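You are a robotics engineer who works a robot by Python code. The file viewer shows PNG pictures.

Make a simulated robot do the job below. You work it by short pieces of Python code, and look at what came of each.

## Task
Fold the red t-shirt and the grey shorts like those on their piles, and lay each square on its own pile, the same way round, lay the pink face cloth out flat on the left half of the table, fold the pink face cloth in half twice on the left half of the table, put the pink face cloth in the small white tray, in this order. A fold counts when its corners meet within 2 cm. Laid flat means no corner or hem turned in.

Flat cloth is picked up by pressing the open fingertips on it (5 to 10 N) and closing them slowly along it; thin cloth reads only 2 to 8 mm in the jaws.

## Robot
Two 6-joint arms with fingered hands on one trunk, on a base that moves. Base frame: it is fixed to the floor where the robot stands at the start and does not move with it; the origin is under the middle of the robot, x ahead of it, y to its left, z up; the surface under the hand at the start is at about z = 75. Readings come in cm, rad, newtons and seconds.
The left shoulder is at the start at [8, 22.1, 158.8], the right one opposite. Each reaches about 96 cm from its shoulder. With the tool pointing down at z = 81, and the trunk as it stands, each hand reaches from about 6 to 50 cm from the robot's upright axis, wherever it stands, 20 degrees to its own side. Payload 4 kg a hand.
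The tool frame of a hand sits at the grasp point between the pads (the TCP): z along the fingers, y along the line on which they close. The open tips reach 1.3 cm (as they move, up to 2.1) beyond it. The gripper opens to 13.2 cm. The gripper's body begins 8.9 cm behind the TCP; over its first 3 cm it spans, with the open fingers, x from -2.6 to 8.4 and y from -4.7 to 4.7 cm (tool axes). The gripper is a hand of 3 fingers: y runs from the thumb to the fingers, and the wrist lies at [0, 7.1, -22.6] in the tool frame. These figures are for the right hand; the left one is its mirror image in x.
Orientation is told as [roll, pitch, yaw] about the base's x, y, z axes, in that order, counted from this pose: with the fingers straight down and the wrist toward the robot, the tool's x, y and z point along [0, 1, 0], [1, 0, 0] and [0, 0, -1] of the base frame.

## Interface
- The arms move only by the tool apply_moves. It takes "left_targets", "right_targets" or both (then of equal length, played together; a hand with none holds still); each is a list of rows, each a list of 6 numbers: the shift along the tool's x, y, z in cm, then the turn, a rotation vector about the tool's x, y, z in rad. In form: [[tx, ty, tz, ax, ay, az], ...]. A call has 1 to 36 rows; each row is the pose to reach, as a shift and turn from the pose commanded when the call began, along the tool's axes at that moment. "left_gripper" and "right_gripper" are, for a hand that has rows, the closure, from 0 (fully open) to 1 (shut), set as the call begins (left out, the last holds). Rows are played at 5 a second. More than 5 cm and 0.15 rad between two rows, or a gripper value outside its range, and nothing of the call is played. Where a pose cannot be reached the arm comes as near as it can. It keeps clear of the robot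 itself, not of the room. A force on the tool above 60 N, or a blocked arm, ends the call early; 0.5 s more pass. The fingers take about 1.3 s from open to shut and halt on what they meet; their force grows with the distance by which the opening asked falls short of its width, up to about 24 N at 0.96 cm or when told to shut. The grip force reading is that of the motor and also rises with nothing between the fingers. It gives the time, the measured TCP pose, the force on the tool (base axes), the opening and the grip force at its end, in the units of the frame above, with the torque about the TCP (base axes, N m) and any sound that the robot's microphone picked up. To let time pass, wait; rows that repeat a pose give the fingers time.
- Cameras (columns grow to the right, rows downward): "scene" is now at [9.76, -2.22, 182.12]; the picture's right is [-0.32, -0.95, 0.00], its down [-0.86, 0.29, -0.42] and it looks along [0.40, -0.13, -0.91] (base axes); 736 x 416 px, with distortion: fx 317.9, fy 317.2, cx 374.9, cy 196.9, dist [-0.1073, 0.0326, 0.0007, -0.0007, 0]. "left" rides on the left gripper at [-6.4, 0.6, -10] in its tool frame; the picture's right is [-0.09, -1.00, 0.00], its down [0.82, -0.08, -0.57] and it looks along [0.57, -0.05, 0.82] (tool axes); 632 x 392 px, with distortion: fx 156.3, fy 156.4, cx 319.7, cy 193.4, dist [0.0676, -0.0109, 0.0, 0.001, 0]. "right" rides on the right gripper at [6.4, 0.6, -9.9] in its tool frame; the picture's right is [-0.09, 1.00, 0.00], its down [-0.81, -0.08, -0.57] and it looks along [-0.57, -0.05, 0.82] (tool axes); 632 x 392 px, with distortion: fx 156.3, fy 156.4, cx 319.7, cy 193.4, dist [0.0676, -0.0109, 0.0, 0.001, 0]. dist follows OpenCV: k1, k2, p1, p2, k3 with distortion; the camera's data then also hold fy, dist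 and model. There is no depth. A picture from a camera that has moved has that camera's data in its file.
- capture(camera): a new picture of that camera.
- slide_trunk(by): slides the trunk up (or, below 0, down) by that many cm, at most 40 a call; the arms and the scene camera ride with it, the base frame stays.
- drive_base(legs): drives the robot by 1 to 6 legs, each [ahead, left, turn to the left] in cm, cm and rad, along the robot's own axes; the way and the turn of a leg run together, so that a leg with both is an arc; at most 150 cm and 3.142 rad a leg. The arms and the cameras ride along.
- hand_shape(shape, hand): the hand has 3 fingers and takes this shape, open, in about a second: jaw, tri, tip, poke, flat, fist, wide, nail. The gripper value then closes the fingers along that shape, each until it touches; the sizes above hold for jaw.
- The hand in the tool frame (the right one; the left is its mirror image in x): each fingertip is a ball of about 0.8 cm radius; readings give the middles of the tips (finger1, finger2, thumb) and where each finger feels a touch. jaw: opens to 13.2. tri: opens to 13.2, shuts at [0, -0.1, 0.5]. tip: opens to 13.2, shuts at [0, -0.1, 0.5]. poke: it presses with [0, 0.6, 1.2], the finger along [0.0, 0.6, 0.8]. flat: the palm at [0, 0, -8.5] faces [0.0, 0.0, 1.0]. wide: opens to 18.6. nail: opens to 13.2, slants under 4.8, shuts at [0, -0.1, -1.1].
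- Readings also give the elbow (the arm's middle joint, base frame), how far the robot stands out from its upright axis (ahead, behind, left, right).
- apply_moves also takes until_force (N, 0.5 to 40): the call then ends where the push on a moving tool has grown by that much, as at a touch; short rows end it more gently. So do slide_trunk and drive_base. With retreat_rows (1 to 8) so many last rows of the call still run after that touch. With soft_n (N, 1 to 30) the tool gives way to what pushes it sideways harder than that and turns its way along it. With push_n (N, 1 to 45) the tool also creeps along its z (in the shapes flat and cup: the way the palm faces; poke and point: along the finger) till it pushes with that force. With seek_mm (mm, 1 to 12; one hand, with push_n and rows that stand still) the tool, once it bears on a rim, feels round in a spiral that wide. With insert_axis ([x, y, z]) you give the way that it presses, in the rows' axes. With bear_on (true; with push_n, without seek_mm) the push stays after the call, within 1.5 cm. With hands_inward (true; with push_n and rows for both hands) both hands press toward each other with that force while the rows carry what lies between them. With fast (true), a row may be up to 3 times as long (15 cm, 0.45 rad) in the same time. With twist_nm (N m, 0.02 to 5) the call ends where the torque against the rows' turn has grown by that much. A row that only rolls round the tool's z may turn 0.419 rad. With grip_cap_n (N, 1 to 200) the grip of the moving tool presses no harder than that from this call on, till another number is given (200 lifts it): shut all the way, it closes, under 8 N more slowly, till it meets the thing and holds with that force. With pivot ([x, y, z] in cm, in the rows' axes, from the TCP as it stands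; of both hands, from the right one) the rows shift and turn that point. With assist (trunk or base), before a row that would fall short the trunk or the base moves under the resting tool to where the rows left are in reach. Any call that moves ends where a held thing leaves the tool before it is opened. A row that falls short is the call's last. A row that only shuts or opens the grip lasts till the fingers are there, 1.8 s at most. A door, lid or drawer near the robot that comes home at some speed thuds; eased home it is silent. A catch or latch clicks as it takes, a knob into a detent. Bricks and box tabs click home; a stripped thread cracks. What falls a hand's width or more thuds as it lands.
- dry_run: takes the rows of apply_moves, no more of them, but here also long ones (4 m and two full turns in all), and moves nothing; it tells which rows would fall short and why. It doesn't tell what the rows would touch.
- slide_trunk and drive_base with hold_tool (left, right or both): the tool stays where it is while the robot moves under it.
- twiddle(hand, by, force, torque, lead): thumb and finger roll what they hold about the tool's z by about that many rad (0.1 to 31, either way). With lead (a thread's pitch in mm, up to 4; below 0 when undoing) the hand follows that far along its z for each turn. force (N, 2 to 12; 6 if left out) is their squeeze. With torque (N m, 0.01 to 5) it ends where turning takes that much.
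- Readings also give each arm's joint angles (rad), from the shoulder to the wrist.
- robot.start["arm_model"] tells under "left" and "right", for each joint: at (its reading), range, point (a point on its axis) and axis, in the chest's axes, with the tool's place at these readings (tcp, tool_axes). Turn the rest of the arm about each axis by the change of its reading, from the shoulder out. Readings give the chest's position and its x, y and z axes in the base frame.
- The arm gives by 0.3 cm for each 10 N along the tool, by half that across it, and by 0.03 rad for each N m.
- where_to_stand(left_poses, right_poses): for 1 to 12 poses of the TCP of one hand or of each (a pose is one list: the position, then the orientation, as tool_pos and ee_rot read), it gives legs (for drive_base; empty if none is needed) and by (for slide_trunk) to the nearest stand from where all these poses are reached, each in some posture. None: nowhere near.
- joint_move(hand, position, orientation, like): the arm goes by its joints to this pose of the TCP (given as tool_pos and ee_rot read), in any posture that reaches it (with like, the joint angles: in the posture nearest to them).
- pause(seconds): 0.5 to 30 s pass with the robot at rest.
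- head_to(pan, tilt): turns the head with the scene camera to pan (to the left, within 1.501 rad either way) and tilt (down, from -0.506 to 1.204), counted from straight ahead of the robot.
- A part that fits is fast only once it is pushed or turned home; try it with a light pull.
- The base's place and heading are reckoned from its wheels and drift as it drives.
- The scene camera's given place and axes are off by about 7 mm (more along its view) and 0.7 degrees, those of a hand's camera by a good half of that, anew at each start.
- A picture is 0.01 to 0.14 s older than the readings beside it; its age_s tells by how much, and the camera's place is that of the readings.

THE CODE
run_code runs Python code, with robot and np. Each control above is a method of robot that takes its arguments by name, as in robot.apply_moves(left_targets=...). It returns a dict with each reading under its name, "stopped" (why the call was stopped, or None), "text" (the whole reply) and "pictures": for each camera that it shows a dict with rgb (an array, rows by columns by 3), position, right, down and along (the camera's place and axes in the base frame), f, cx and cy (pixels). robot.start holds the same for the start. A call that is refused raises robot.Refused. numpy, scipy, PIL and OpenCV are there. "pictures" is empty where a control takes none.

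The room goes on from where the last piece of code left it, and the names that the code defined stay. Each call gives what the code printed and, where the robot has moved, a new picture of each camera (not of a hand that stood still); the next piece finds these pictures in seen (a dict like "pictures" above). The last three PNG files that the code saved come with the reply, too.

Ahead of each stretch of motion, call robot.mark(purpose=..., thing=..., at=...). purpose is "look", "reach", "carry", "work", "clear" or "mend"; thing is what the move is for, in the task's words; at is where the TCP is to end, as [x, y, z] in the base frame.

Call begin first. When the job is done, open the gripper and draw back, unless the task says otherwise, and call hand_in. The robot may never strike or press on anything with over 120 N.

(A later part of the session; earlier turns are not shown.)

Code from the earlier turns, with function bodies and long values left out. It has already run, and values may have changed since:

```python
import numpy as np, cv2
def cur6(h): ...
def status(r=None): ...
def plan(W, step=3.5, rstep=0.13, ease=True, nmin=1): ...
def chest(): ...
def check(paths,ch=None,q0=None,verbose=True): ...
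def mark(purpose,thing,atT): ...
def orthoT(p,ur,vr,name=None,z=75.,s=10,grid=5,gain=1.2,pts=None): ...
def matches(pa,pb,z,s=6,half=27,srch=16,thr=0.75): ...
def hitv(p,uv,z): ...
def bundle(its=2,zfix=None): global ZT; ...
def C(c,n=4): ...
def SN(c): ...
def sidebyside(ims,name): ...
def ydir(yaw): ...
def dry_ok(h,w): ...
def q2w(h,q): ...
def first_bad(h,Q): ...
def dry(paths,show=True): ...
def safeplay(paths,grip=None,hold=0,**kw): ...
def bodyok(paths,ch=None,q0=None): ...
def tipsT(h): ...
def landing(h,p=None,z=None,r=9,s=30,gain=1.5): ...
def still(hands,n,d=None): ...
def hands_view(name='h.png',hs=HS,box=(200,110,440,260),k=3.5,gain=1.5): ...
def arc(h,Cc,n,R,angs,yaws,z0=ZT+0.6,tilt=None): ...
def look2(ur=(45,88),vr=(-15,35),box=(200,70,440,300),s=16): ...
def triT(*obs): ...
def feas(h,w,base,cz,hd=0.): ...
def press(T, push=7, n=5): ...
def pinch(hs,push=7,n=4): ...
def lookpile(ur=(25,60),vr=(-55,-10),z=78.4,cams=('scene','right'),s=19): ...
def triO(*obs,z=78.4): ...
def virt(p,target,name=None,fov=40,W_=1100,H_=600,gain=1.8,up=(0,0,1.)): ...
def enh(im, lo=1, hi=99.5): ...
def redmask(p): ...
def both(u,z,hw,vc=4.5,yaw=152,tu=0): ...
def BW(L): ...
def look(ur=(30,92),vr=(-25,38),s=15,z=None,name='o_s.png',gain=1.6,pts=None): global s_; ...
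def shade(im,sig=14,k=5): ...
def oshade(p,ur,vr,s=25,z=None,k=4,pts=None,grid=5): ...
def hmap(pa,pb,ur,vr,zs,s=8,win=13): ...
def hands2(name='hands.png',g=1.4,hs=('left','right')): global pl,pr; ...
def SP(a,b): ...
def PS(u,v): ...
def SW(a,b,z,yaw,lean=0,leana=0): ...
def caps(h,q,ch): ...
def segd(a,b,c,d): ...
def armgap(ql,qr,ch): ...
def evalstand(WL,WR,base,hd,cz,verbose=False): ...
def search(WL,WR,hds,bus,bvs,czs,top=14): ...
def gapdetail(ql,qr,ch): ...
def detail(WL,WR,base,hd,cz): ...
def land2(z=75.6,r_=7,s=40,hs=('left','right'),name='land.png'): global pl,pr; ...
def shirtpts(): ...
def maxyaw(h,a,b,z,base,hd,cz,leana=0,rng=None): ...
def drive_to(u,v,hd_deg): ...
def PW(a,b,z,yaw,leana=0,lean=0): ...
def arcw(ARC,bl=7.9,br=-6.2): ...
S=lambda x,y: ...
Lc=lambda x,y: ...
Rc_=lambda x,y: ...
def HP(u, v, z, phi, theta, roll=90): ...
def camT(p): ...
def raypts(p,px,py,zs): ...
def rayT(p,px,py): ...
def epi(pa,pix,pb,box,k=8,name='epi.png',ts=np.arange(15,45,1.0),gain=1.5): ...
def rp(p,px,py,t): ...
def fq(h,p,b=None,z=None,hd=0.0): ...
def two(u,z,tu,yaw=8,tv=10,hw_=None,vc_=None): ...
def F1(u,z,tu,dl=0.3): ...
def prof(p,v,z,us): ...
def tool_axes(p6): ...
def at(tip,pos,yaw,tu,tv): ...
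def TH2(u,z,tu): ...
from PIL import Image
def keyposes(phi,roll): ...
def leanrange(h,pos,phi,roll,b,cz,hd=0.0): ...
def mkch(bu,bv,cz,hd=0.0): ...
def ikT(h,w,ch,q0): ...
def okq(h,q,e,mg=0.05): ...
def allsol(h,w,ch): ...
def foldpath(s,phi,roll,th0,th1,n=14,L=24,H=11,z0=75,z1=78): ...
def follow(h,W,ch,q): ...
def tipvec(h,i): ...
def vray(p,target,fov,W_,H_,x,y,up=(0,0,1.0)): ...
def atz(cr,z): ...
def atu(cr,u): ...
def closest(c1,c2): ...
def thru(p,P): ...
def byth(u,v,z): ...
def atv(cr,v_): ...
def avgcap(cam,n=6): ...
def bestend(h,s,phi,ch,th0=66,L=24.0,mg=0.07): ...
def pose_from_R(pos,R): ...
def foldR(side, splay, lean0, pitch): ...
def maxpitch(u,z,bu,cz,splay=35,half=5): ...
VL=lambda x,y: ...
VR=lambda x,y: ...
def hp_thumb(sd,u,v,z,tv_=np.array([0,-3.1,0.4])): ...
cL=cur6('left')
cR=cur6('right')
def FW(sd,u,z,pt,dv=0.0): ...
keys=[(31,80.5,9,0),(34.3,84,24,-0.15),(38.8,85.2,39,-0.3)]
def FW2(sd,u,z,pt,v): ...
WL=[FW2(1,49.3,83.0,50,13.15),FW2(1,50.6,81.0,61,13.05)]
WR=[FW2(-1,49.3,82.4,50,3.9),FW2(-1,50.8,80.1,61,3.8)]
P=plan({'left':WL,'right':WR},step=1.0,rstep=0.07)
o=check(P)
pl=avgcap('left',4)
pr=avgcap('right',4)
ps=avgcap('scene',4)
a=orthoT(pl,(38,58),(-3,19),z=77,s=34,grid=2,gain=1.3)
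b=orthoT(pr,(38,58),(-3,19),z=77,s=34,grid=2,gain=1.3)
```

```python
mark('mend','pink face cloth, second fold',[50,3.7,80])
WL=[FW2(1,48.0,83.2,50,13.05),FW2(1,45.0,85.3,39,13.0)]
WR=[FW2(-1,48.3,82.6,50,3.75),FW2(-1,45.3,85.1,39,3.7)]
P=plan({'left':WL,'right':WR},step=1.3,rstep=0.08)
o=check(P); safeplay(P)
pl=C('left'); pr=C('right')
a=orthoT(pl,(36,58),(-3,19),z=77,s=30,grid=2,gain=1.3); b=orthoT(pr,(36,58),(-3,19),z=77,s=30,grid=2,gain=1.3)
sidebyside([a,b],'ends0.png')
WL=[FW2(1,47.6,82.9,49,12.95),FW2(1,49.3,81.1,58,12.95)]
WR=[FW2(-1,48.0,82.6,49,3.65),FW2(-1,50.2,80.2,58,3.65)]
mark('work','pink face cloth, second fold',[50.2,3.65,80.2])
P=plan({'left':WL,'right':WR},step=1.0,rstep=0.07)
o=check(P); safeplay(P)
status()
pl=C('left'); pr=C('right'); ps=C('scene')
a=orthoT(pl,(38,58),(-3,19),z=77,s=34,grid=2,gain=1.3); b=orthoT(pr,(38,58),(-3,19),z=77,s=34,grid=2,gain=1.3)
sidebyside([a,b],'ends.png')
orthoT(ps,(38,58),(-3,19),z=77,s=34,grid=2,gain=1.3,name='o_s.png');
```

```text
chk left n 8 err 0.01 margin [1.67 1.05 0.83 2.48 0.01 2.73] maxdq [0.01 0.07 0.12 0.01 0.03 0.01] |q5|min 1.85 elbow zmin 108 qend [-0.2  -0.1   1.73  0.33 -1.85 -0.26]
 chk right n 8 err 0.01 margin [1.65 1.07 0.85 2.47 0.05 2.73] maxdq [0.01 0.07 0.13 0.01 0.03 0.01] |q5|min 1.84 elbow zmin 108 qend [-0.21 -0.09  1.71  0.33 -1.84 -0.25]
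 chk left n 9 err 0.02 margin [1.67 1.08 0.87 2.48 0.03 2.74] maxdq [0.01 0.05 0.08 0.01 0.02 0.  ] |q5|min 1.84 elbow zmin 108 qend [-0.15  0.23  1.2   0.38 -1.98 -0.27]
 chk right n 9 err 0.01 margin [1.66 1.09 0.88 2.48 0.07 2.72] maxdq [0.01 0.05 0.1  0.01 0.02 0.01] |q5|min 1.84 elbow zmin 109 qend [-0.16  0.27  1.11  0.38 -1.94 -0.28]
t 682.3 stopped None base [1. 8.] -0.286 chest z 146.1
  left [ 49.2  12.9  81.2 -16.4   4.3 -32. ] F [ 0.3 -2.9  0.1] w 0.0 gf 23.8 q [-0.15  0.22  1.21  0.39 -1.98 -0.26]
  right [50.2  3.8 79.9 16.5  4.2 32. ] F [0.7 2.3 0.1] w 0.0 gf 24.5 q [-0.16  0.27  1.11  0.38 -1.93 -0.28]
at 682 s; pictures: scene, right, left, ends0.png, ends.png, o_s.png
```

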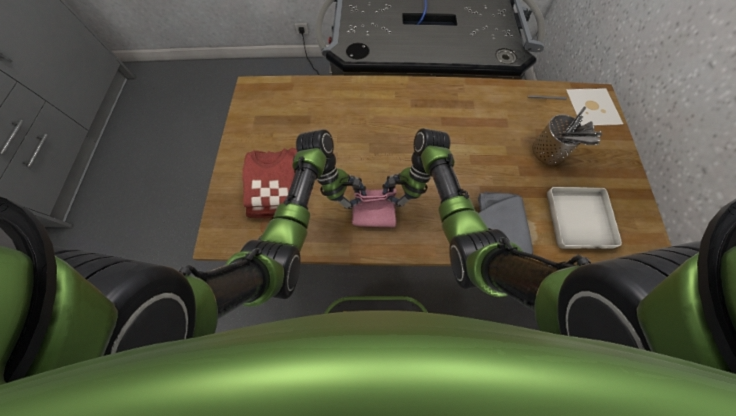

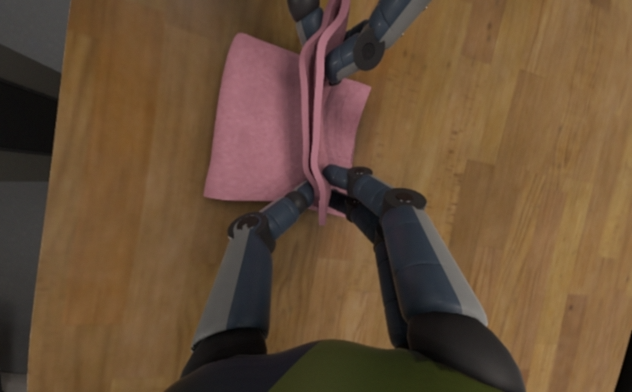

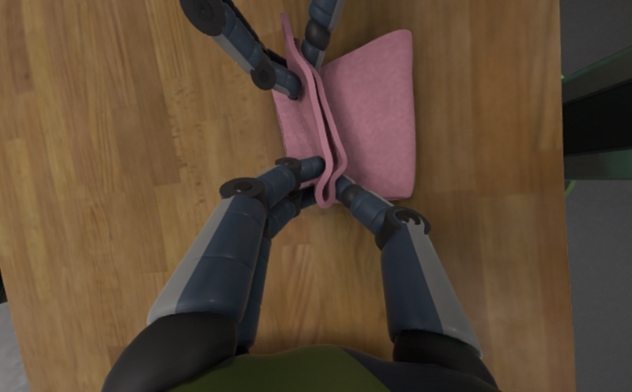

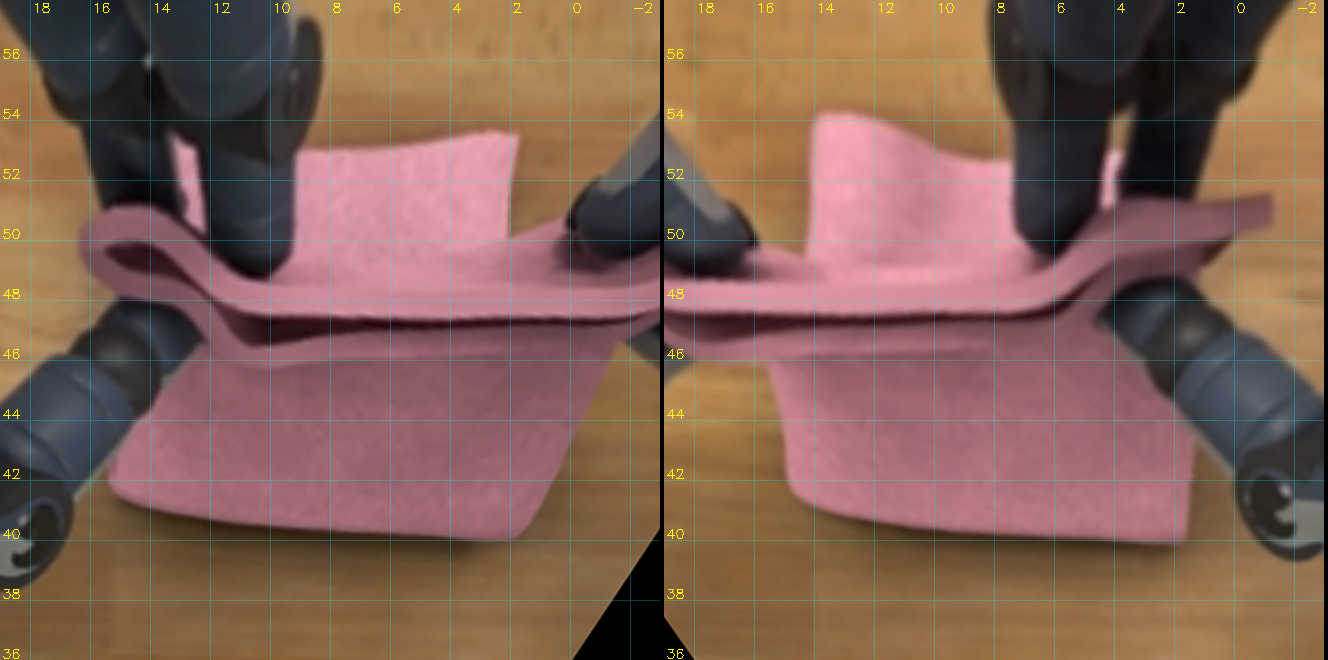

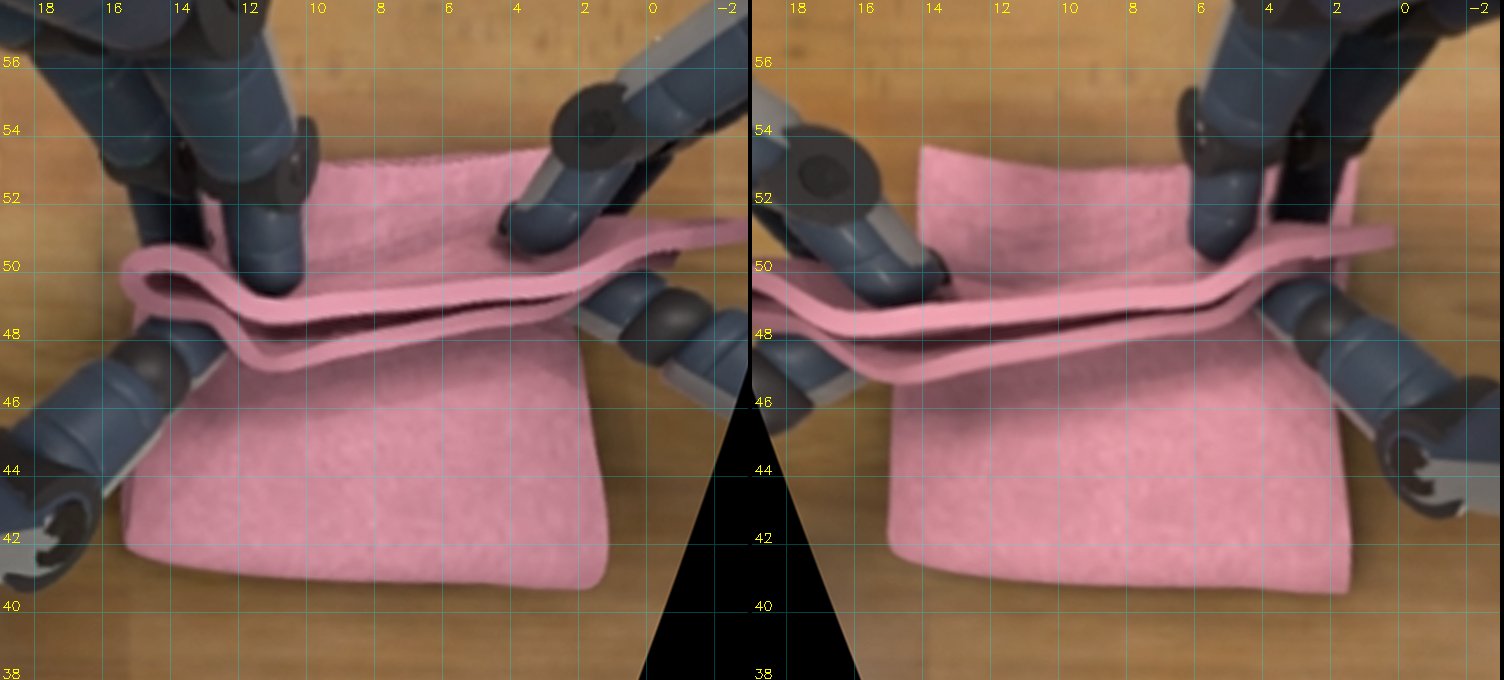

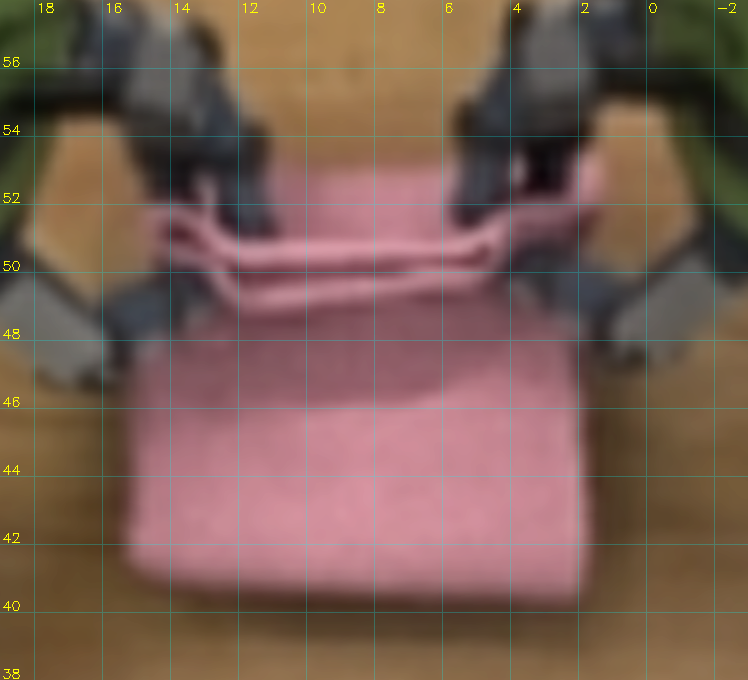

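```python
WL=[FW2(1,50.3,80.1,63,12.8)]
WR=[FW2(-1,51.15,79.1,63,3.85)]
P=plan({'left':WL,'right':WR},step=0.6,rstep=0.05)
o=check(P); print(min(gapdetail(a,b,chest())[0][0] for a,b in zip(o['left'][0],o['right'][0])))
safeplay(P,until_force=4)
status(); print(tipsT('left'),tipsT('right'))
mark('clear','pink face cloth',[53.5,3.3,82])
WL=[FW2(1,51.3,80.45,61,12.85)]
WR=[FW2(-1,52.15,79.55,61,3.8)]
P=plan({'left':WL,'right':WR},step=0.6,rstep=0.05)
o=check(P)
safeplay(P,grip={'left':0.84,'right':0.84})
status()
hands2()
```

```text
chk left n 5 err 0.01 margin [1.72 1.39 0.98 2.47 0.02 2.73] maxdq [0.   0.03 0.06 0.   0.01 0.  ] |q5|min 1.98 elbow zmin 111 qend [-0.15  0.33  1.01  0.39 -1.98 -0.27]
 chk right n 5 err 0.01 margin [1.71 1.44 0.87 2.48 0.07 2.71] maxdq [0.   0.03 0.06 0.   0.01 0.  ] |q5|min 1.93 elbow zmin 111 qend [-0.15  0.38  0.9   0.39 -1.93 -0.29]
3.5
t 683.9 stopped None base [1. 8.] -0.286 chest z 146.1
  left [ 50.3  12.9  80.2 -15.5  -0.4 -31.6] F [ 0.7 -1.8  0.7] w 0.0 gf 23.9 q [-0.14  0.33  1.01  0.38 -1.98 -0.28]
  right [51.3  3.8 79.4 15.4 -0.4 31.6] F [-1.   2.5  1.3] w 0.0 gf 24.5 q [-0.16  0.39  0.9   0.38 -1.92 -0.3 ]
[[50.38 11.54 80.42]
 [50.96 13.58 79.39]
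 [49.24 12.88 79.72]] [[51.67  5.28 79.68]
 [52.34  3.27 78.35]
 [50.51  3.84 78.83]]
 chk left n 2 err 0.00 margin [1.72 1.49 0.99 2.48 0.03 2.72] maxdq [0.   0.   0.01 0.   0.01 0.  ] |q5|min 1.97 elbow zmin 112 qend [-0.14  0.34  1.02  0.38 -1.97 -0.28]
 chk right n 2 err 0.00 margin [1.71 1.54 0.88 2.48 0.08 2.7 ] maxdq [0.   0.   0.02 0.   0.01 0.  ] |q5|min 1.92 elbow zmin 113 qend [-0.15  0.38  0.92  0.38 -1.92 -0.3 ]
t 685.0 stopped None base [1. 8.] -0.286 chest z 146.1
  left [ 51.2  12.7  80.2 -16.    1.3 -31.9] F [ 0.4 -0.6 -0.5] w 2.28 gf 0.0 q [-0.14  0.34  1.01  0.38 -1.95 -0.29]
  right [52.1  3.7 79.7 15.8  1.3 31.9] F [-0.2  0.6 -0.7] w 2.18 gf 0.0 q [-0.15  0.39  0.91  0.38 -1.91 -0.3 ]
at 685 s; pictures: scene, right, left, hands.png
```

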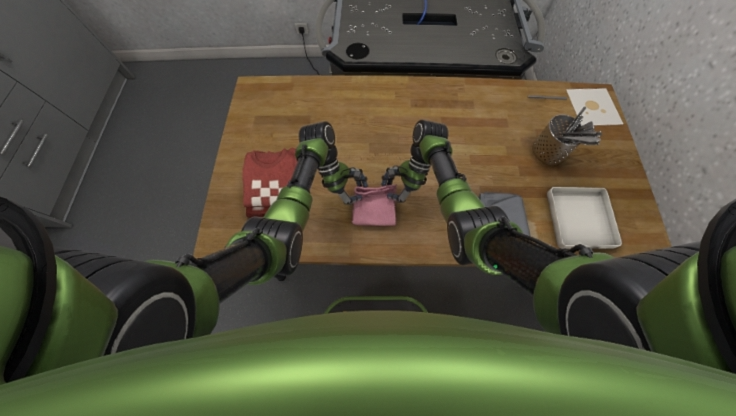

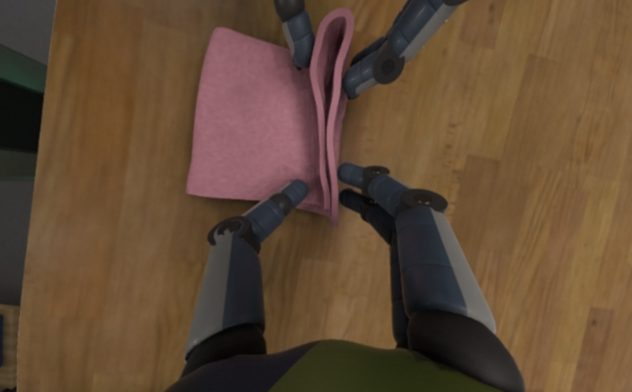

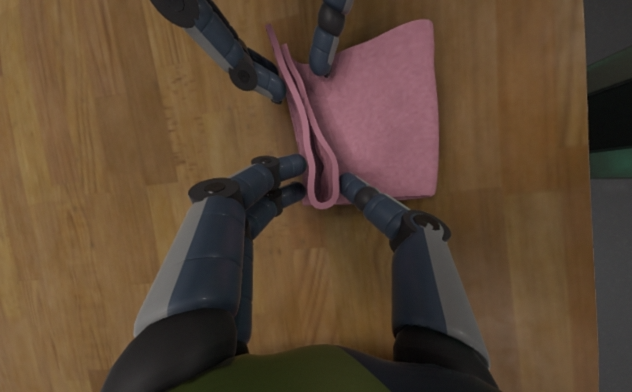

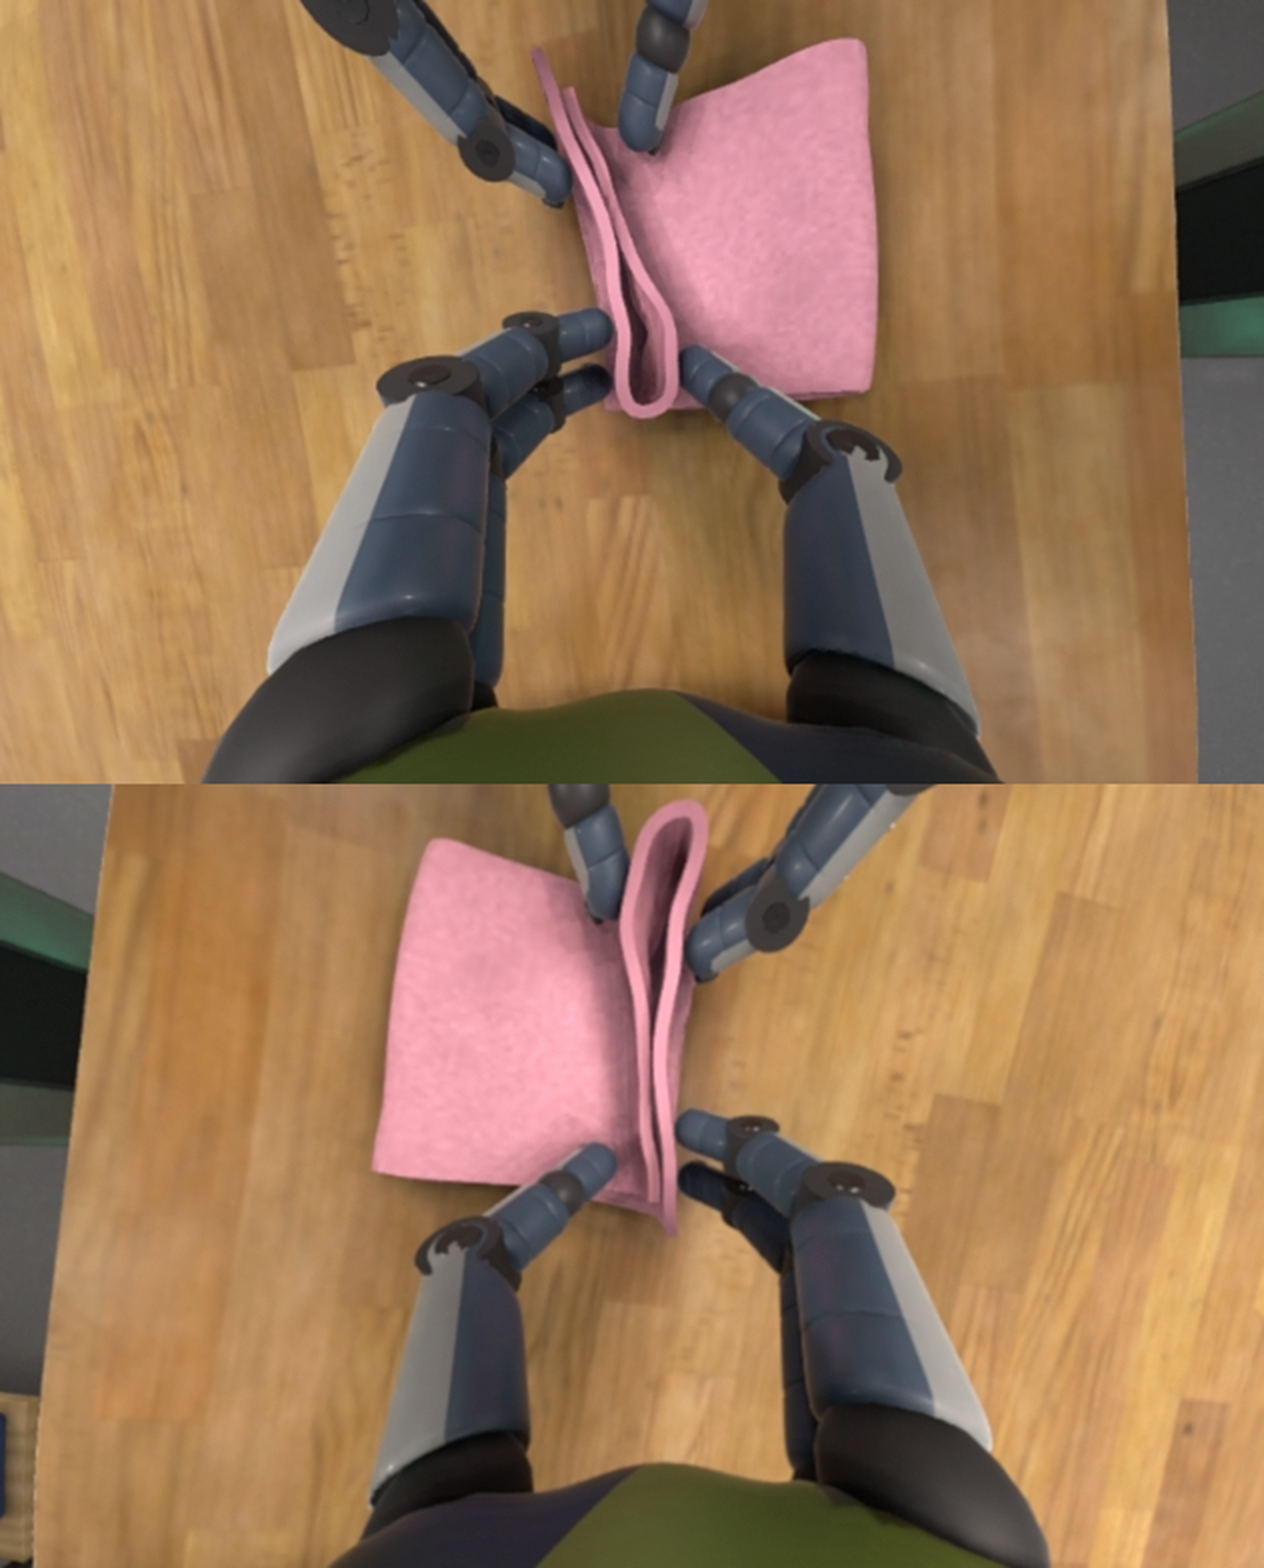

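```python
WL=[FW2(1,52.6,81.2,58,13.1),FW2(1,52.6,84.0,49,15.5),FW2(1,49.0,87,38,19)]
WR=[FW2(-1,53.2,80.6,58,3.5),FW2(-1,53.0,83.7,49,1.0),FW2(-1,49.0,87,38,-2.7)]
P=plan({'left':WL,'right':WR},step=1.3,rstep=0.08)
o=check(P); print(min(gapdetail(a,b,chest())[0][0] for a,b in zip(o['left'][0],o['right'][0])))
safeplay(P,grip={'left':0.58,'right':0.58})
status()
pl=avgcap('left',3); pr=avgcap('right',3); ps=avgcap('scene',3)
a=orthoT(pl,(38,58),(-3,19),z=76.8,s=34,grid=2,gain=1.3); b=orthoT(pr,(38,58),(-3,19),z=76.8,s=34,grid=2,gain=1.3)
sidebyside([a,b],'ends.png')
orthoT(ps,(38,58),(-3,19),z=76.8,s=34,grid=2,gain=1.3,name='o_s.png');
hands2()
```

```text
chk left n 12 err 0.02 margin [1.72 1.13 0.86 2.48 0.04 2.57] maxdq [0.01 0.05 0.11 0.01 0.01 0.02] |q5|min 1.93 elbow zmin 109 qend [-0.02 -0.02  1.7   0.29 -1.93 -0.43]
 chk right n 12 err 0.02 margin [1.72 1.13 0.87 2.49 0.06 2.57] maxdq [0.02 0.05 0.12 0.01 0.01 0.02] |q5|min 1.91 elbow zmin 109 qend [-0.03 -0.02  1.7   0.29 -1.93 -0.43]
3.7
t 688.3 stopped None base [1. 8.] -0.286 chest z 146.12
  left [ 49.   19.   87.  -22.   21.9 -32.9] F [-0.4  0.5  0.5] w 5.55 gf 0.0 q [-0.02 -0.02  1.69  0.29 -1.92 -0.43]
  right [49.1 -2.7 86.7 22.5 21.7 32.6] F [-1.2  0.4  0.3] w 5.46 gf 0.0 q [-0.03 -0.01  1.68  0.28 -1.92 -0.43]
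at 688 s; pictures: scene, right, left, ends.png, o_s.png, hands.png
```

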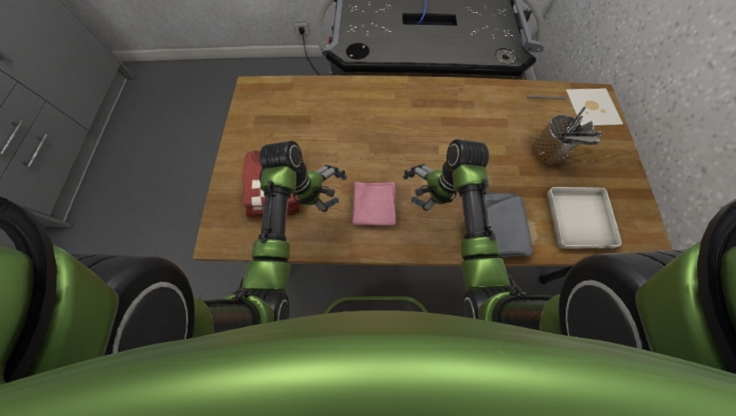

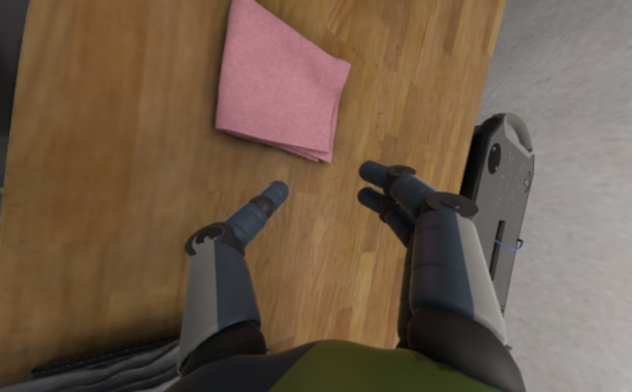

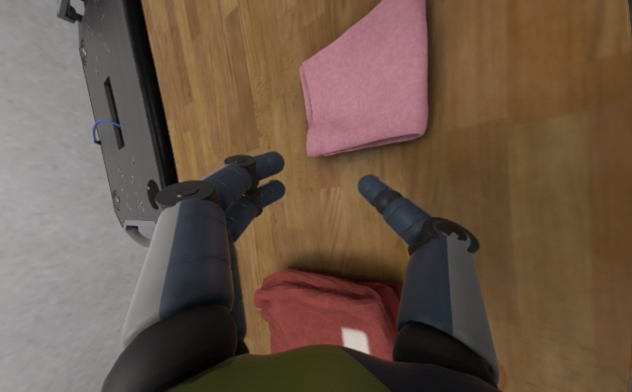

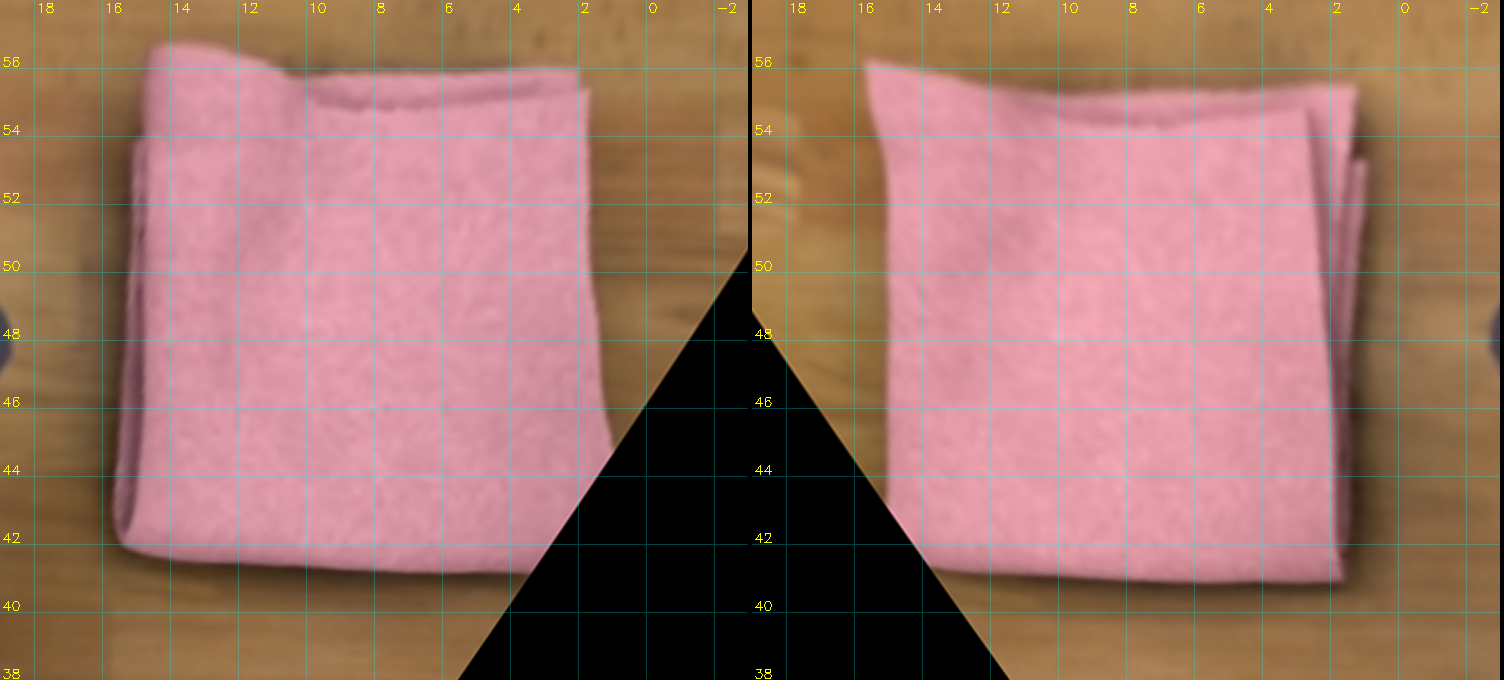

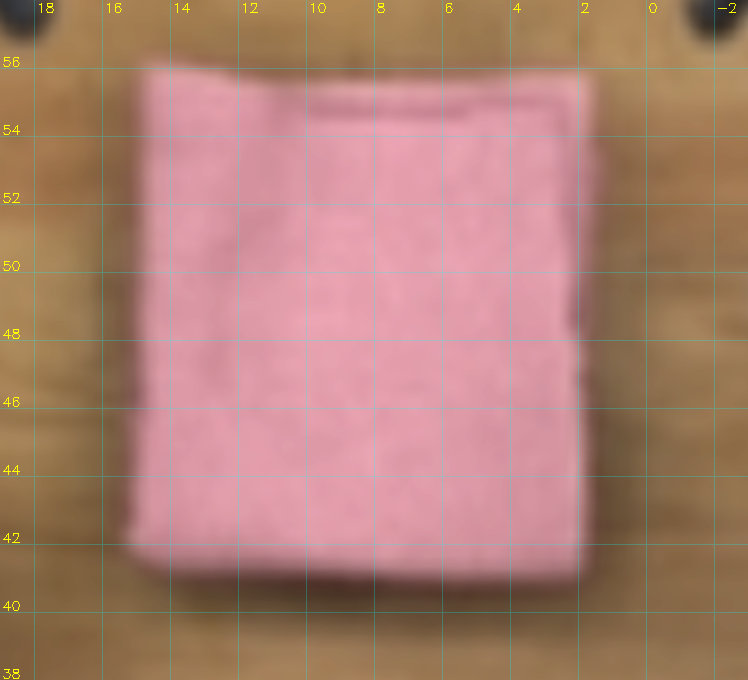

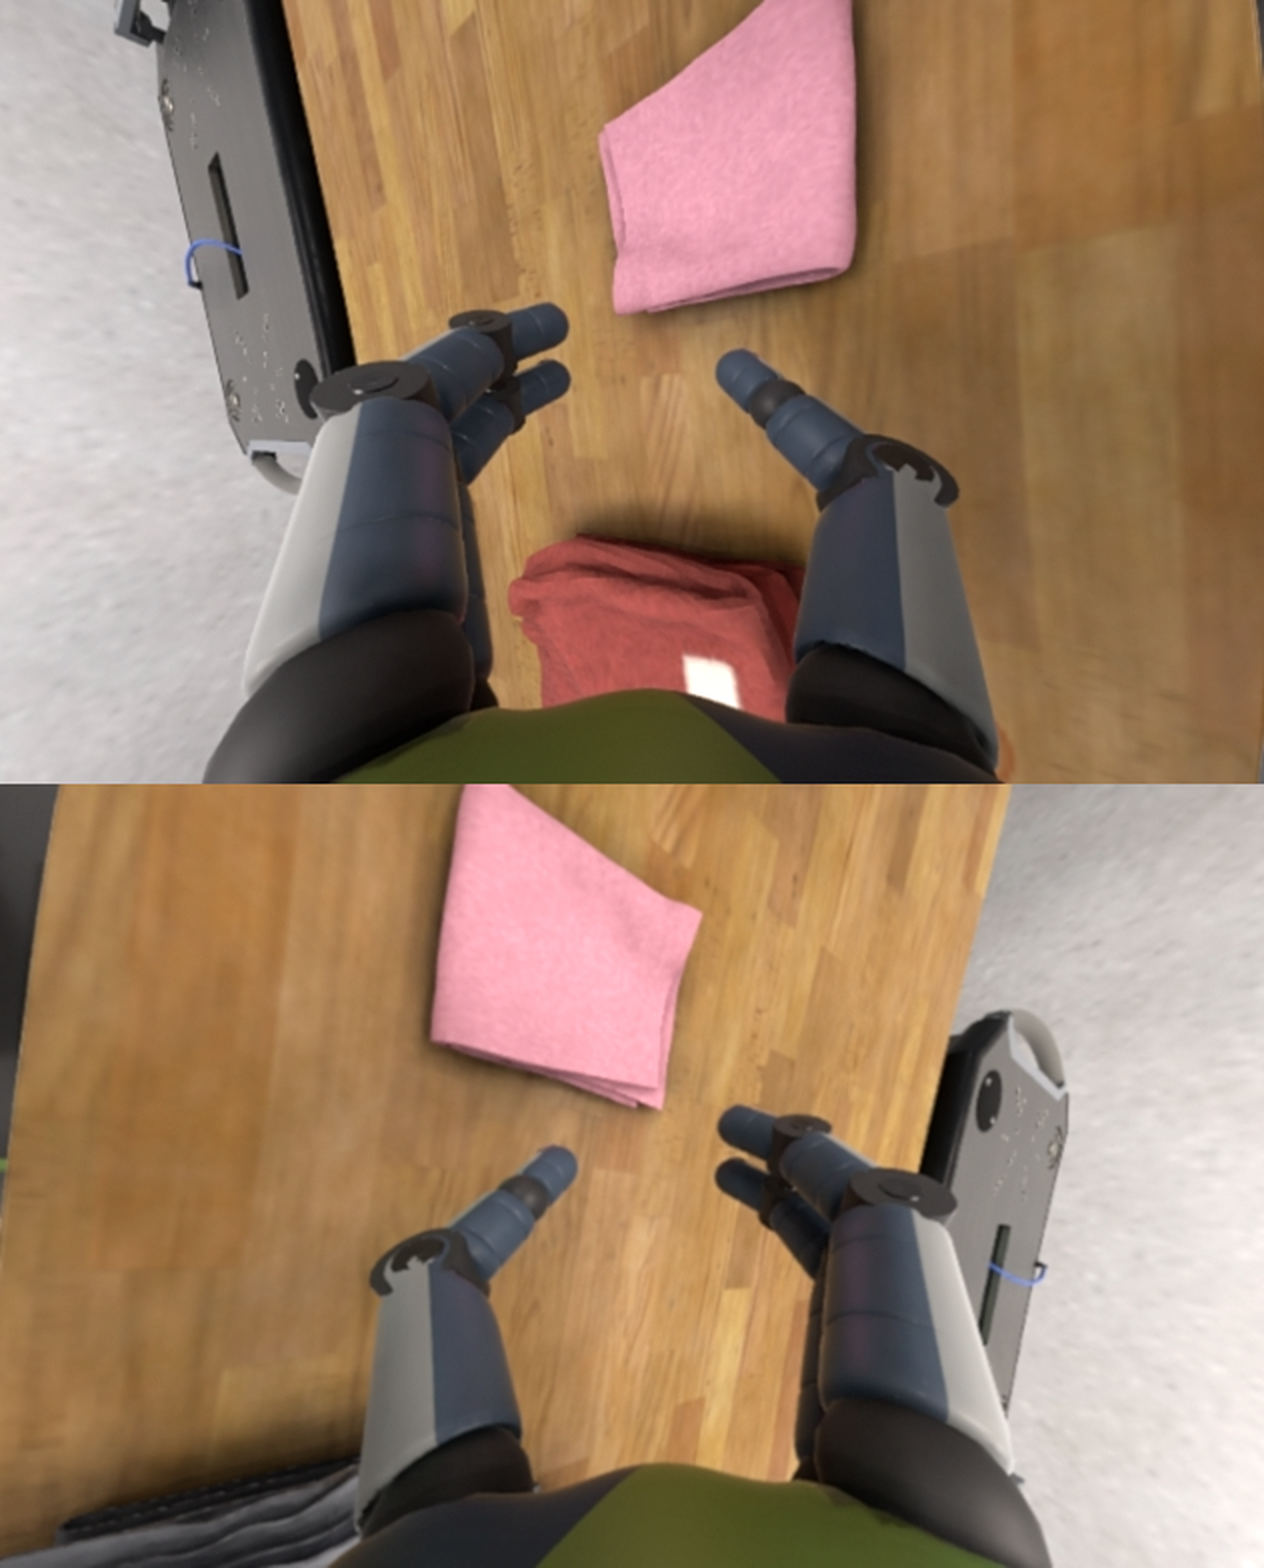

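```python
pr=avgcap('right',8); pl=avgcap('left',8); ps=avgcap('scene',8)
a=virt(pr,[53.5,2,76.5],fov=22,W_=700,H_=520,gain=1.5); b=virt(pl,[53.5,2,76.5],fov=18,W_=700,H_=520,gain=1.5)
Image.fromarray(np.hstack([a,b])).save('v2.png')
a=virt(pr,[48,2,76.5],fov=50,W_=1400,H_=420,gain=1.5,up=(0,1.0,0.3))
b=virt(pl,[48,15,76.5],fov=50,W_=1400,H_=420,gain=1.5,up=(0,-1.0,0.3))
Image.fromarray(np.vstack([a,b])).save('v3.png')
print(camT(pr),camT(pl))
```

```text
[42.5  -2.66 97.23] [43.39 19.27 97.43]
at 688 s; pictures: v2.png, v3.png
```

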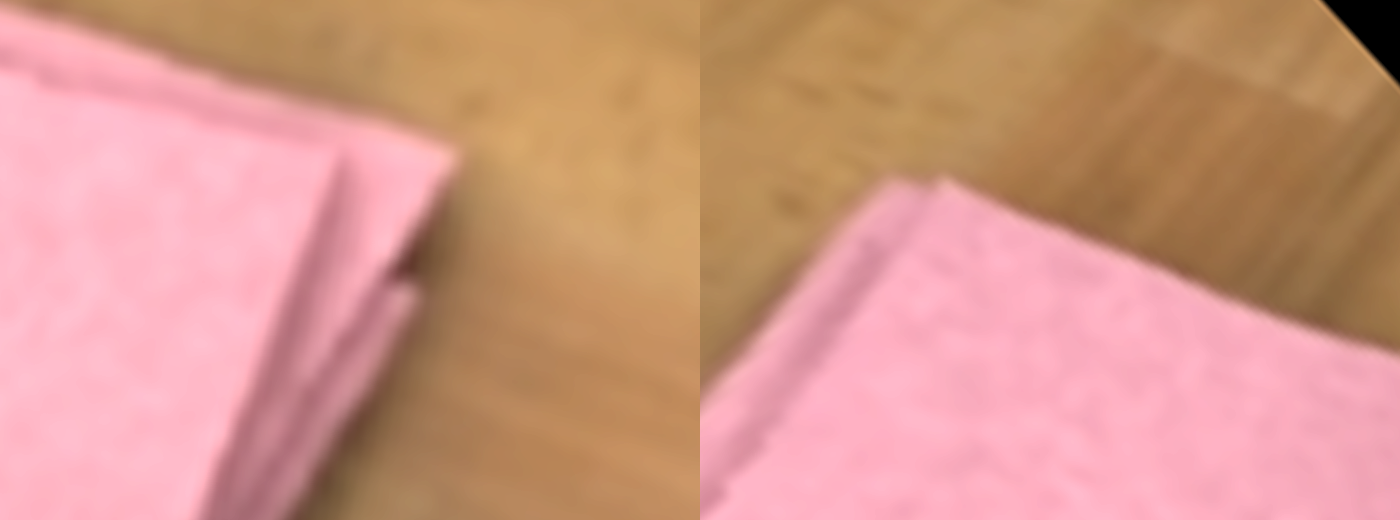

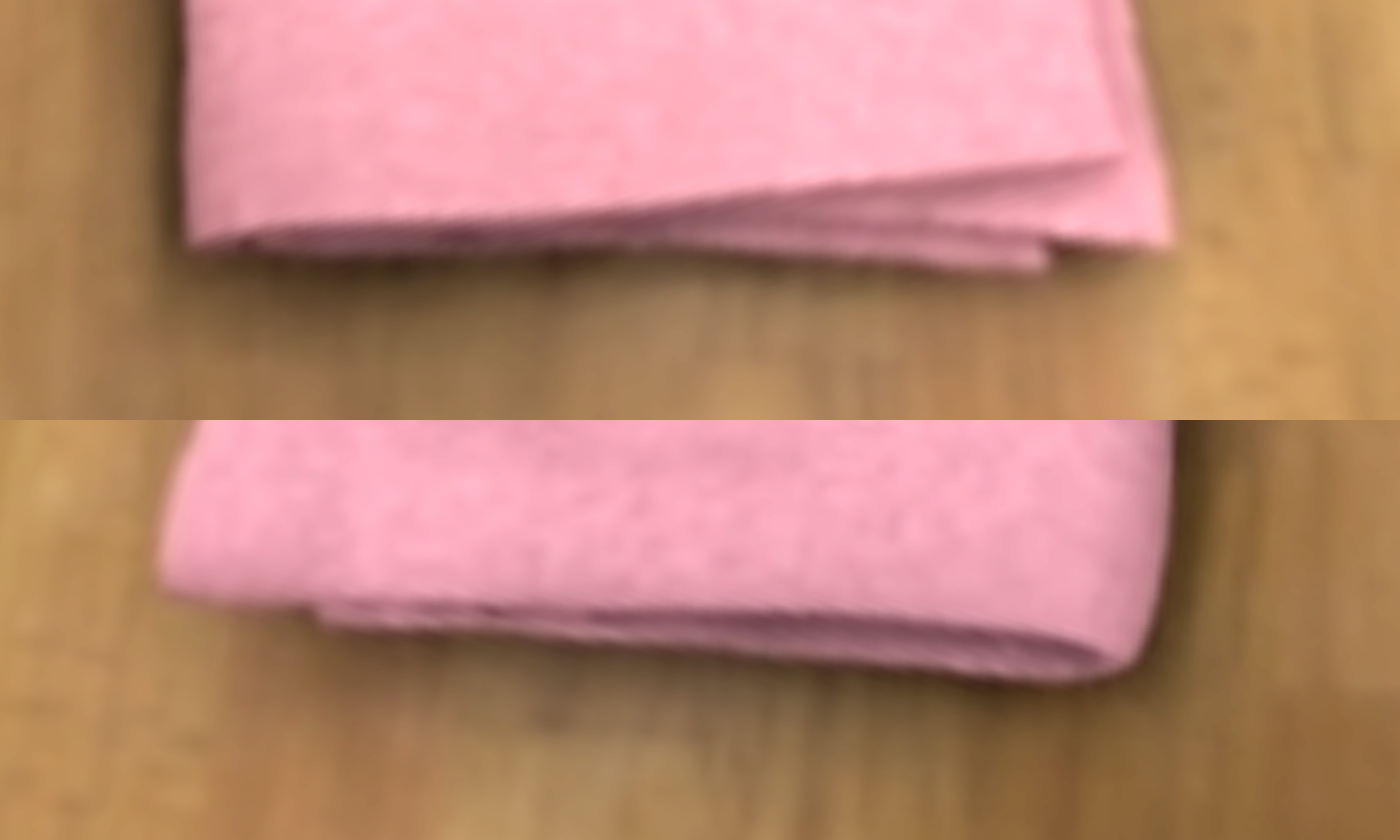

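```python
VR=lambda x,y: vray(pr,[53.5,2,76.5],22,700,520,x,y)
VL=lambda x,y: vray(pl,[53.5,2,76.5],18,700,520,x-700,y)
print('outer',closest(VR(340,150),VL(943,177)))
print('inner',closest(VR(460,153),VL(890,180)))
for z in (75.8,76.2): print('stat top',atz(VR(418,285),z))
for cz in (146,150):
  for u in (47.5,42,37):
    ch=mkch(1,8,cz); s=''
    for h in ('right','left'):
        rng=[]
        for sg in (1,-1):
            q,e=ikT(h,[u,8,77.7,0,0,0],ch,[-0.4,0.2,1.1,0.3,-1.9,0.4]); y=0; bad=[]
            while abs(y)<170:
                q2,e=ikT(h,[u,8,77.7,y,0,0],ch,q)
                if okq(h,q2,e,0.02): rng.append(y)
                q=q2; y+=sg*10
        s+=' %s %s'%(h,sorted(set(rng)))
    print(cz,u,s)
```

```text
outer (array([54.59,  2.52, 77.7 ]), np.float64(0.445203673318472))
inner (array([56.26,  1.4 , 75.91]), np.float64(0.3933786807365127))
stat top [53.87  1.15 75.8 ]
stat top [53.66  1.08 76.2 ]
146 47.5  right [-140, -130, -120, -110, -100, -90, -80, -70, -60, -50, -40, -30, -20, -10, 0, 10, 20, 30, 40, 50, 60, 70, 80, 90, 100, 110, 120, 130, 140, 150, 160] left [-160, -150, -140, -130, -120, -110, -100, -90, -80, -70, -60, -50, -40, -30, -20, -10, 0, 10, 20, 30, 40, 50, 60, 70, 80, 90, 100, 110, 120, 130, 140]
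146 42  right [-140, -130, -120, -110, -100, -90, -80, -70, -60, -50, -40, -30, -20, -10, 0, 70, 80, 90, 100, 110, 120, 130, 140, 150, 160] left [-160, -150, -140, -130, -120, -110, -100, -90, -80, -70, 0, 10, 20, 30, 40, 50, 60, 70, 80, 90, 100, 110, 120, 130, 140]
146 37  right [-130, -120, -110, -100, -90, -80, -70, -60, -50, -40, -30, -20, -10, 80, 90, 100, 110, 120, 130, 140, 150, 160] left [-160, -150, -140, -130, -120, -110, -100, -90, -80, 10, 20, 30, 40, 50, 60, 70, 80, 90, 100, 110, 120, 130]
150 47.5  right [-140, -130, -120, -110, -100, -90, -80, -70, -60, -50, -40, -30, -20, -10, 0, 10, 20, 30, 40, 50, 60, 70, 80, 90, 100, 110, 120, 130, 140, 150, 160] left [-160, -150, -140, -130, -120, -110, -100, -90, -80, -70, -60, -50, -40, -30, -20, -10, 0, 10, 20, 30, 40, 50, 60, 70, 80, 90, 100, 110, 120, 130, 140]
150 42  right [-140, -130, -120, -110, -100, -90, -80, -70, -60, -50, -40, -30, -20, -10, 0, 10, 20, 30, 40, 50, 60, 70, 80, 90, 100, 110, 120, 130, 140, 150, 160] left [-160, -150, -140, -130, -120, -110, -100, -90, -80, -70, -60, -50, -40, -30, -20, -10, 0, 10, 20, 30, 40, 50, 60, 70, 80, 90, 100, 110, 120, 130, 140]
150 37  right [-130, -120, -110, -100, -90, -80, -70, -60, -50, -40, -30, -20, -10, 0, 10, 20, 30, 40, 50, 60, 70, 80, 90, 100, 110, 120, 130, 140, 150, 160] left [-160, -150, -140, -130, -120, -110, -100, -90, -80, -70, -60, -50, -40, -30, -20, -10, 0, 10, 20, 30, 40, 50, 60, 70, 80, 90, 100, 110, 120, 130]
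at 688 s; pictures: none, as the robot has not moved
```

```python
mark('mend','pink face cloth, turn its open end to the table edge',[47.7,7.7,80.5])
WL=[[40,23,87,-28,38,-35],[31,24,84,-33,50,-37]]
WR=[[48.3,2.5,85,-30,10,15],[47.7,7.7,80.8,-90,0,0]]
P=plan({'left':WL,'right':WR},step=2.6,rstep=0.12)
o=check(P); print(bodyok(P),min(gapdetail(a,b,chest())[0][0] for a,b in zip(o['left'][0],o['right'][0])))
safeplay(P,grip={'left':0.66,'right':0.64})
status(); print(tipsT('right'))
pr=avgcap('right',6); print(camT(pr))
orthoT(pr,(39,59),(-3,18),z=76.8,s=44,grid=1,gain=1.3,name='ol.png');
virt(pr,[54.5,2.5,76.6],fov=30,W_=1000,H_=700,gain=1.5,name='v2.png',up=(1,0,0.2));
```

```text
chk left n 19 err 0.01 margin [1.43 0.43 0.53 2.47 0.09 1.82] maxdq [0.04 0.05 0.05 0.02 0.05 0.07] |q5|min 1.13 elbow zmin 108 qend [ 0.43 -0.72  1.97  0.4  -1.13 -1.18]
 chk right n 19 err 1.11 margin [1.51 1.15 0.89 2.1  0.   1.18] maxdq [0.03 0.02 0.02 0.05 0.08 0.14] |q5|min 1.31 elbow zmin 109 qend [-0.36  0.09  1.44  0.67 -1.31  1.82]
elbow rule left [(10, array([ 0.16, -0.47])), (11, array([ 0.18, -0.51])), (12, array([ 0.21, -0.55])), (13, array([ 0.23, -0.59])), (14, array([ 0.26, -0.62])), (15, array([ 0.3 , -0.65])), (16, array([ 0.34, -0.68])), (17, array([ 0.38, -0.7 ])), (18, array([ 0.42, -0.72])), (19, array([ 0.43, -0.72]))]
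False 15.3
dry: left hand would fall short: row 13, 14, 15, 16, 17, 18, 19 (row 13: the arm would meet the robot's body; short by 1.0 cm and 0.035 rad; no clear posture reaches the last pose from here; it does with the base 10.0 cm ahead and 0.0 to the left; it does with the 
 chk left n 19 err 0.01 margin [1.43 0.43 0.53 2.47 0.09 1.82] maxdq [0.04 0.05 0.05 0.02 0.05 0.07] |q5|min 1.13 elbow zmin 108 qend [ 0.43 -0.72  1.97  0.4  -1.13 -1.18]
 chk right n 19 err 1.11 margin [1.51 1.15 0.89 2.1  0.   1.18] maxdq [0.03 0.02 0.02 0.05 0.08 0.14] |q5|min 1.31 elbow zmin 109 qend [-0.36  0.09  1.44  0.67 -1.31  1.82]
Traceback (most recent call last):
  File "code288", line 6, in <module>
    safeplay(P,grip={'left':0.66,'right':0.64})
    ~~~~~~~~^^^^^^^^^^^^^^^^^^^^^^^^^^^^^^^^^^^
  File "code19", line 8, in safeplay
    if not dry(paths,False): check(paths); raise RuntimeError('dry run failed')
                                           ^^^^^^^^^^^^^^^^^^^^^^^^^^^^^^^^^^^^
RuntimeError: dry run failed
at 688 s; pictures: scene
```

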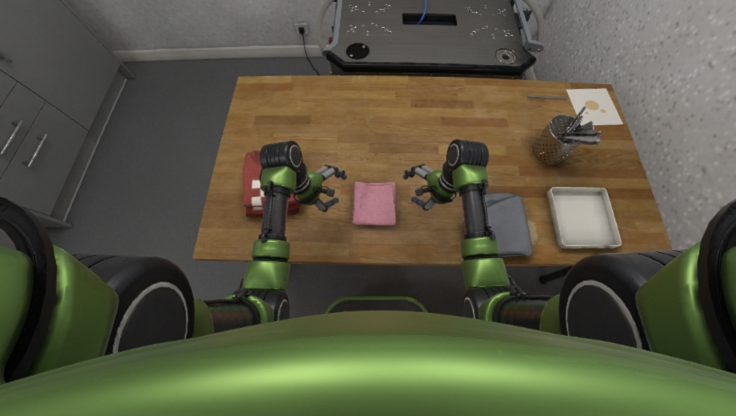

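```python
WL=[[40,21,86,-18,36,-22],[31,22.5,83,-14,48,-12]]
WR=[[48.5,2.5,84.3,-30,15,15],[47.7,7.7,80.8,-90,0,0]]
P=plan({'left':WL,'right':WR},step=2.6,rstep=0.12)
o=check(P); print(bodyok(P),min(gapdetail(a,b,chest())[0][0] for a,b in zip(o['left'][0],o['right'][0])))
safeplay(P,grip={'left':0.66,'right':0.64})
status(); print(tipsT('right'))
pr=avgcap('right',6); print(camT(pr))
orthoT(pr,(39,59),(-3,18),z=76.8,s=44,grid=1,gain=1.3,name='ol.png');
virt(pr,[54.5,2.5,76.6],fov=30,W_=1000,H_=700,gain=1.5,name='v2.png',up=(1,0,0.2));
```

```text
chk left n 19 err 0.02 margin [1.4  0.44 0.5  2.58 0.09 2.59] maxdq [0.06 0.05 0.05 0.03 0.05 0.07] |q5|min 1.17 elbow zmin 108 qend [-0.47 -0.72  2.04 -0.04 -1.17  0.24]
 chk right n 19 err 0.01 margin [1.51 1.14 0.89 2.11 0.03 1.18] maxdq [0.02 0.01 0.02 0.05 0.06 0.14] |q5|min 1.31 elbow zmin 109 qend [-0.36  0.09  1.44  0.67 -1.31  1.82]
True 13.6
t 692.5 stopped None base [1. 8.] -0.286 chest z 146.07
  left [ 30.9  22.7  83.1 -14.   48.  -11.8] F [0.1 1.4 0.4] w 4.56 gf 0.1 q [-0.44 -0.71  2.04 -0.04 -1.16  0.21]
  right [ 47.6   7.8  81.  -90.2   0.2  -0. ] F [-0.4  0.4 -0.5] w 4.74 gf 0.1 q [-0.37  0.09  1.44  0.67 -1.29  1.83]
[[48.83  4.57 80.51]
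 [46.43  4.58 80.4 ]
 [47.65 11.14 80.54]]
[54.26  7.49 91.35]
at 692 s; pictures: scene, right, left, ol.png, v2.png
```

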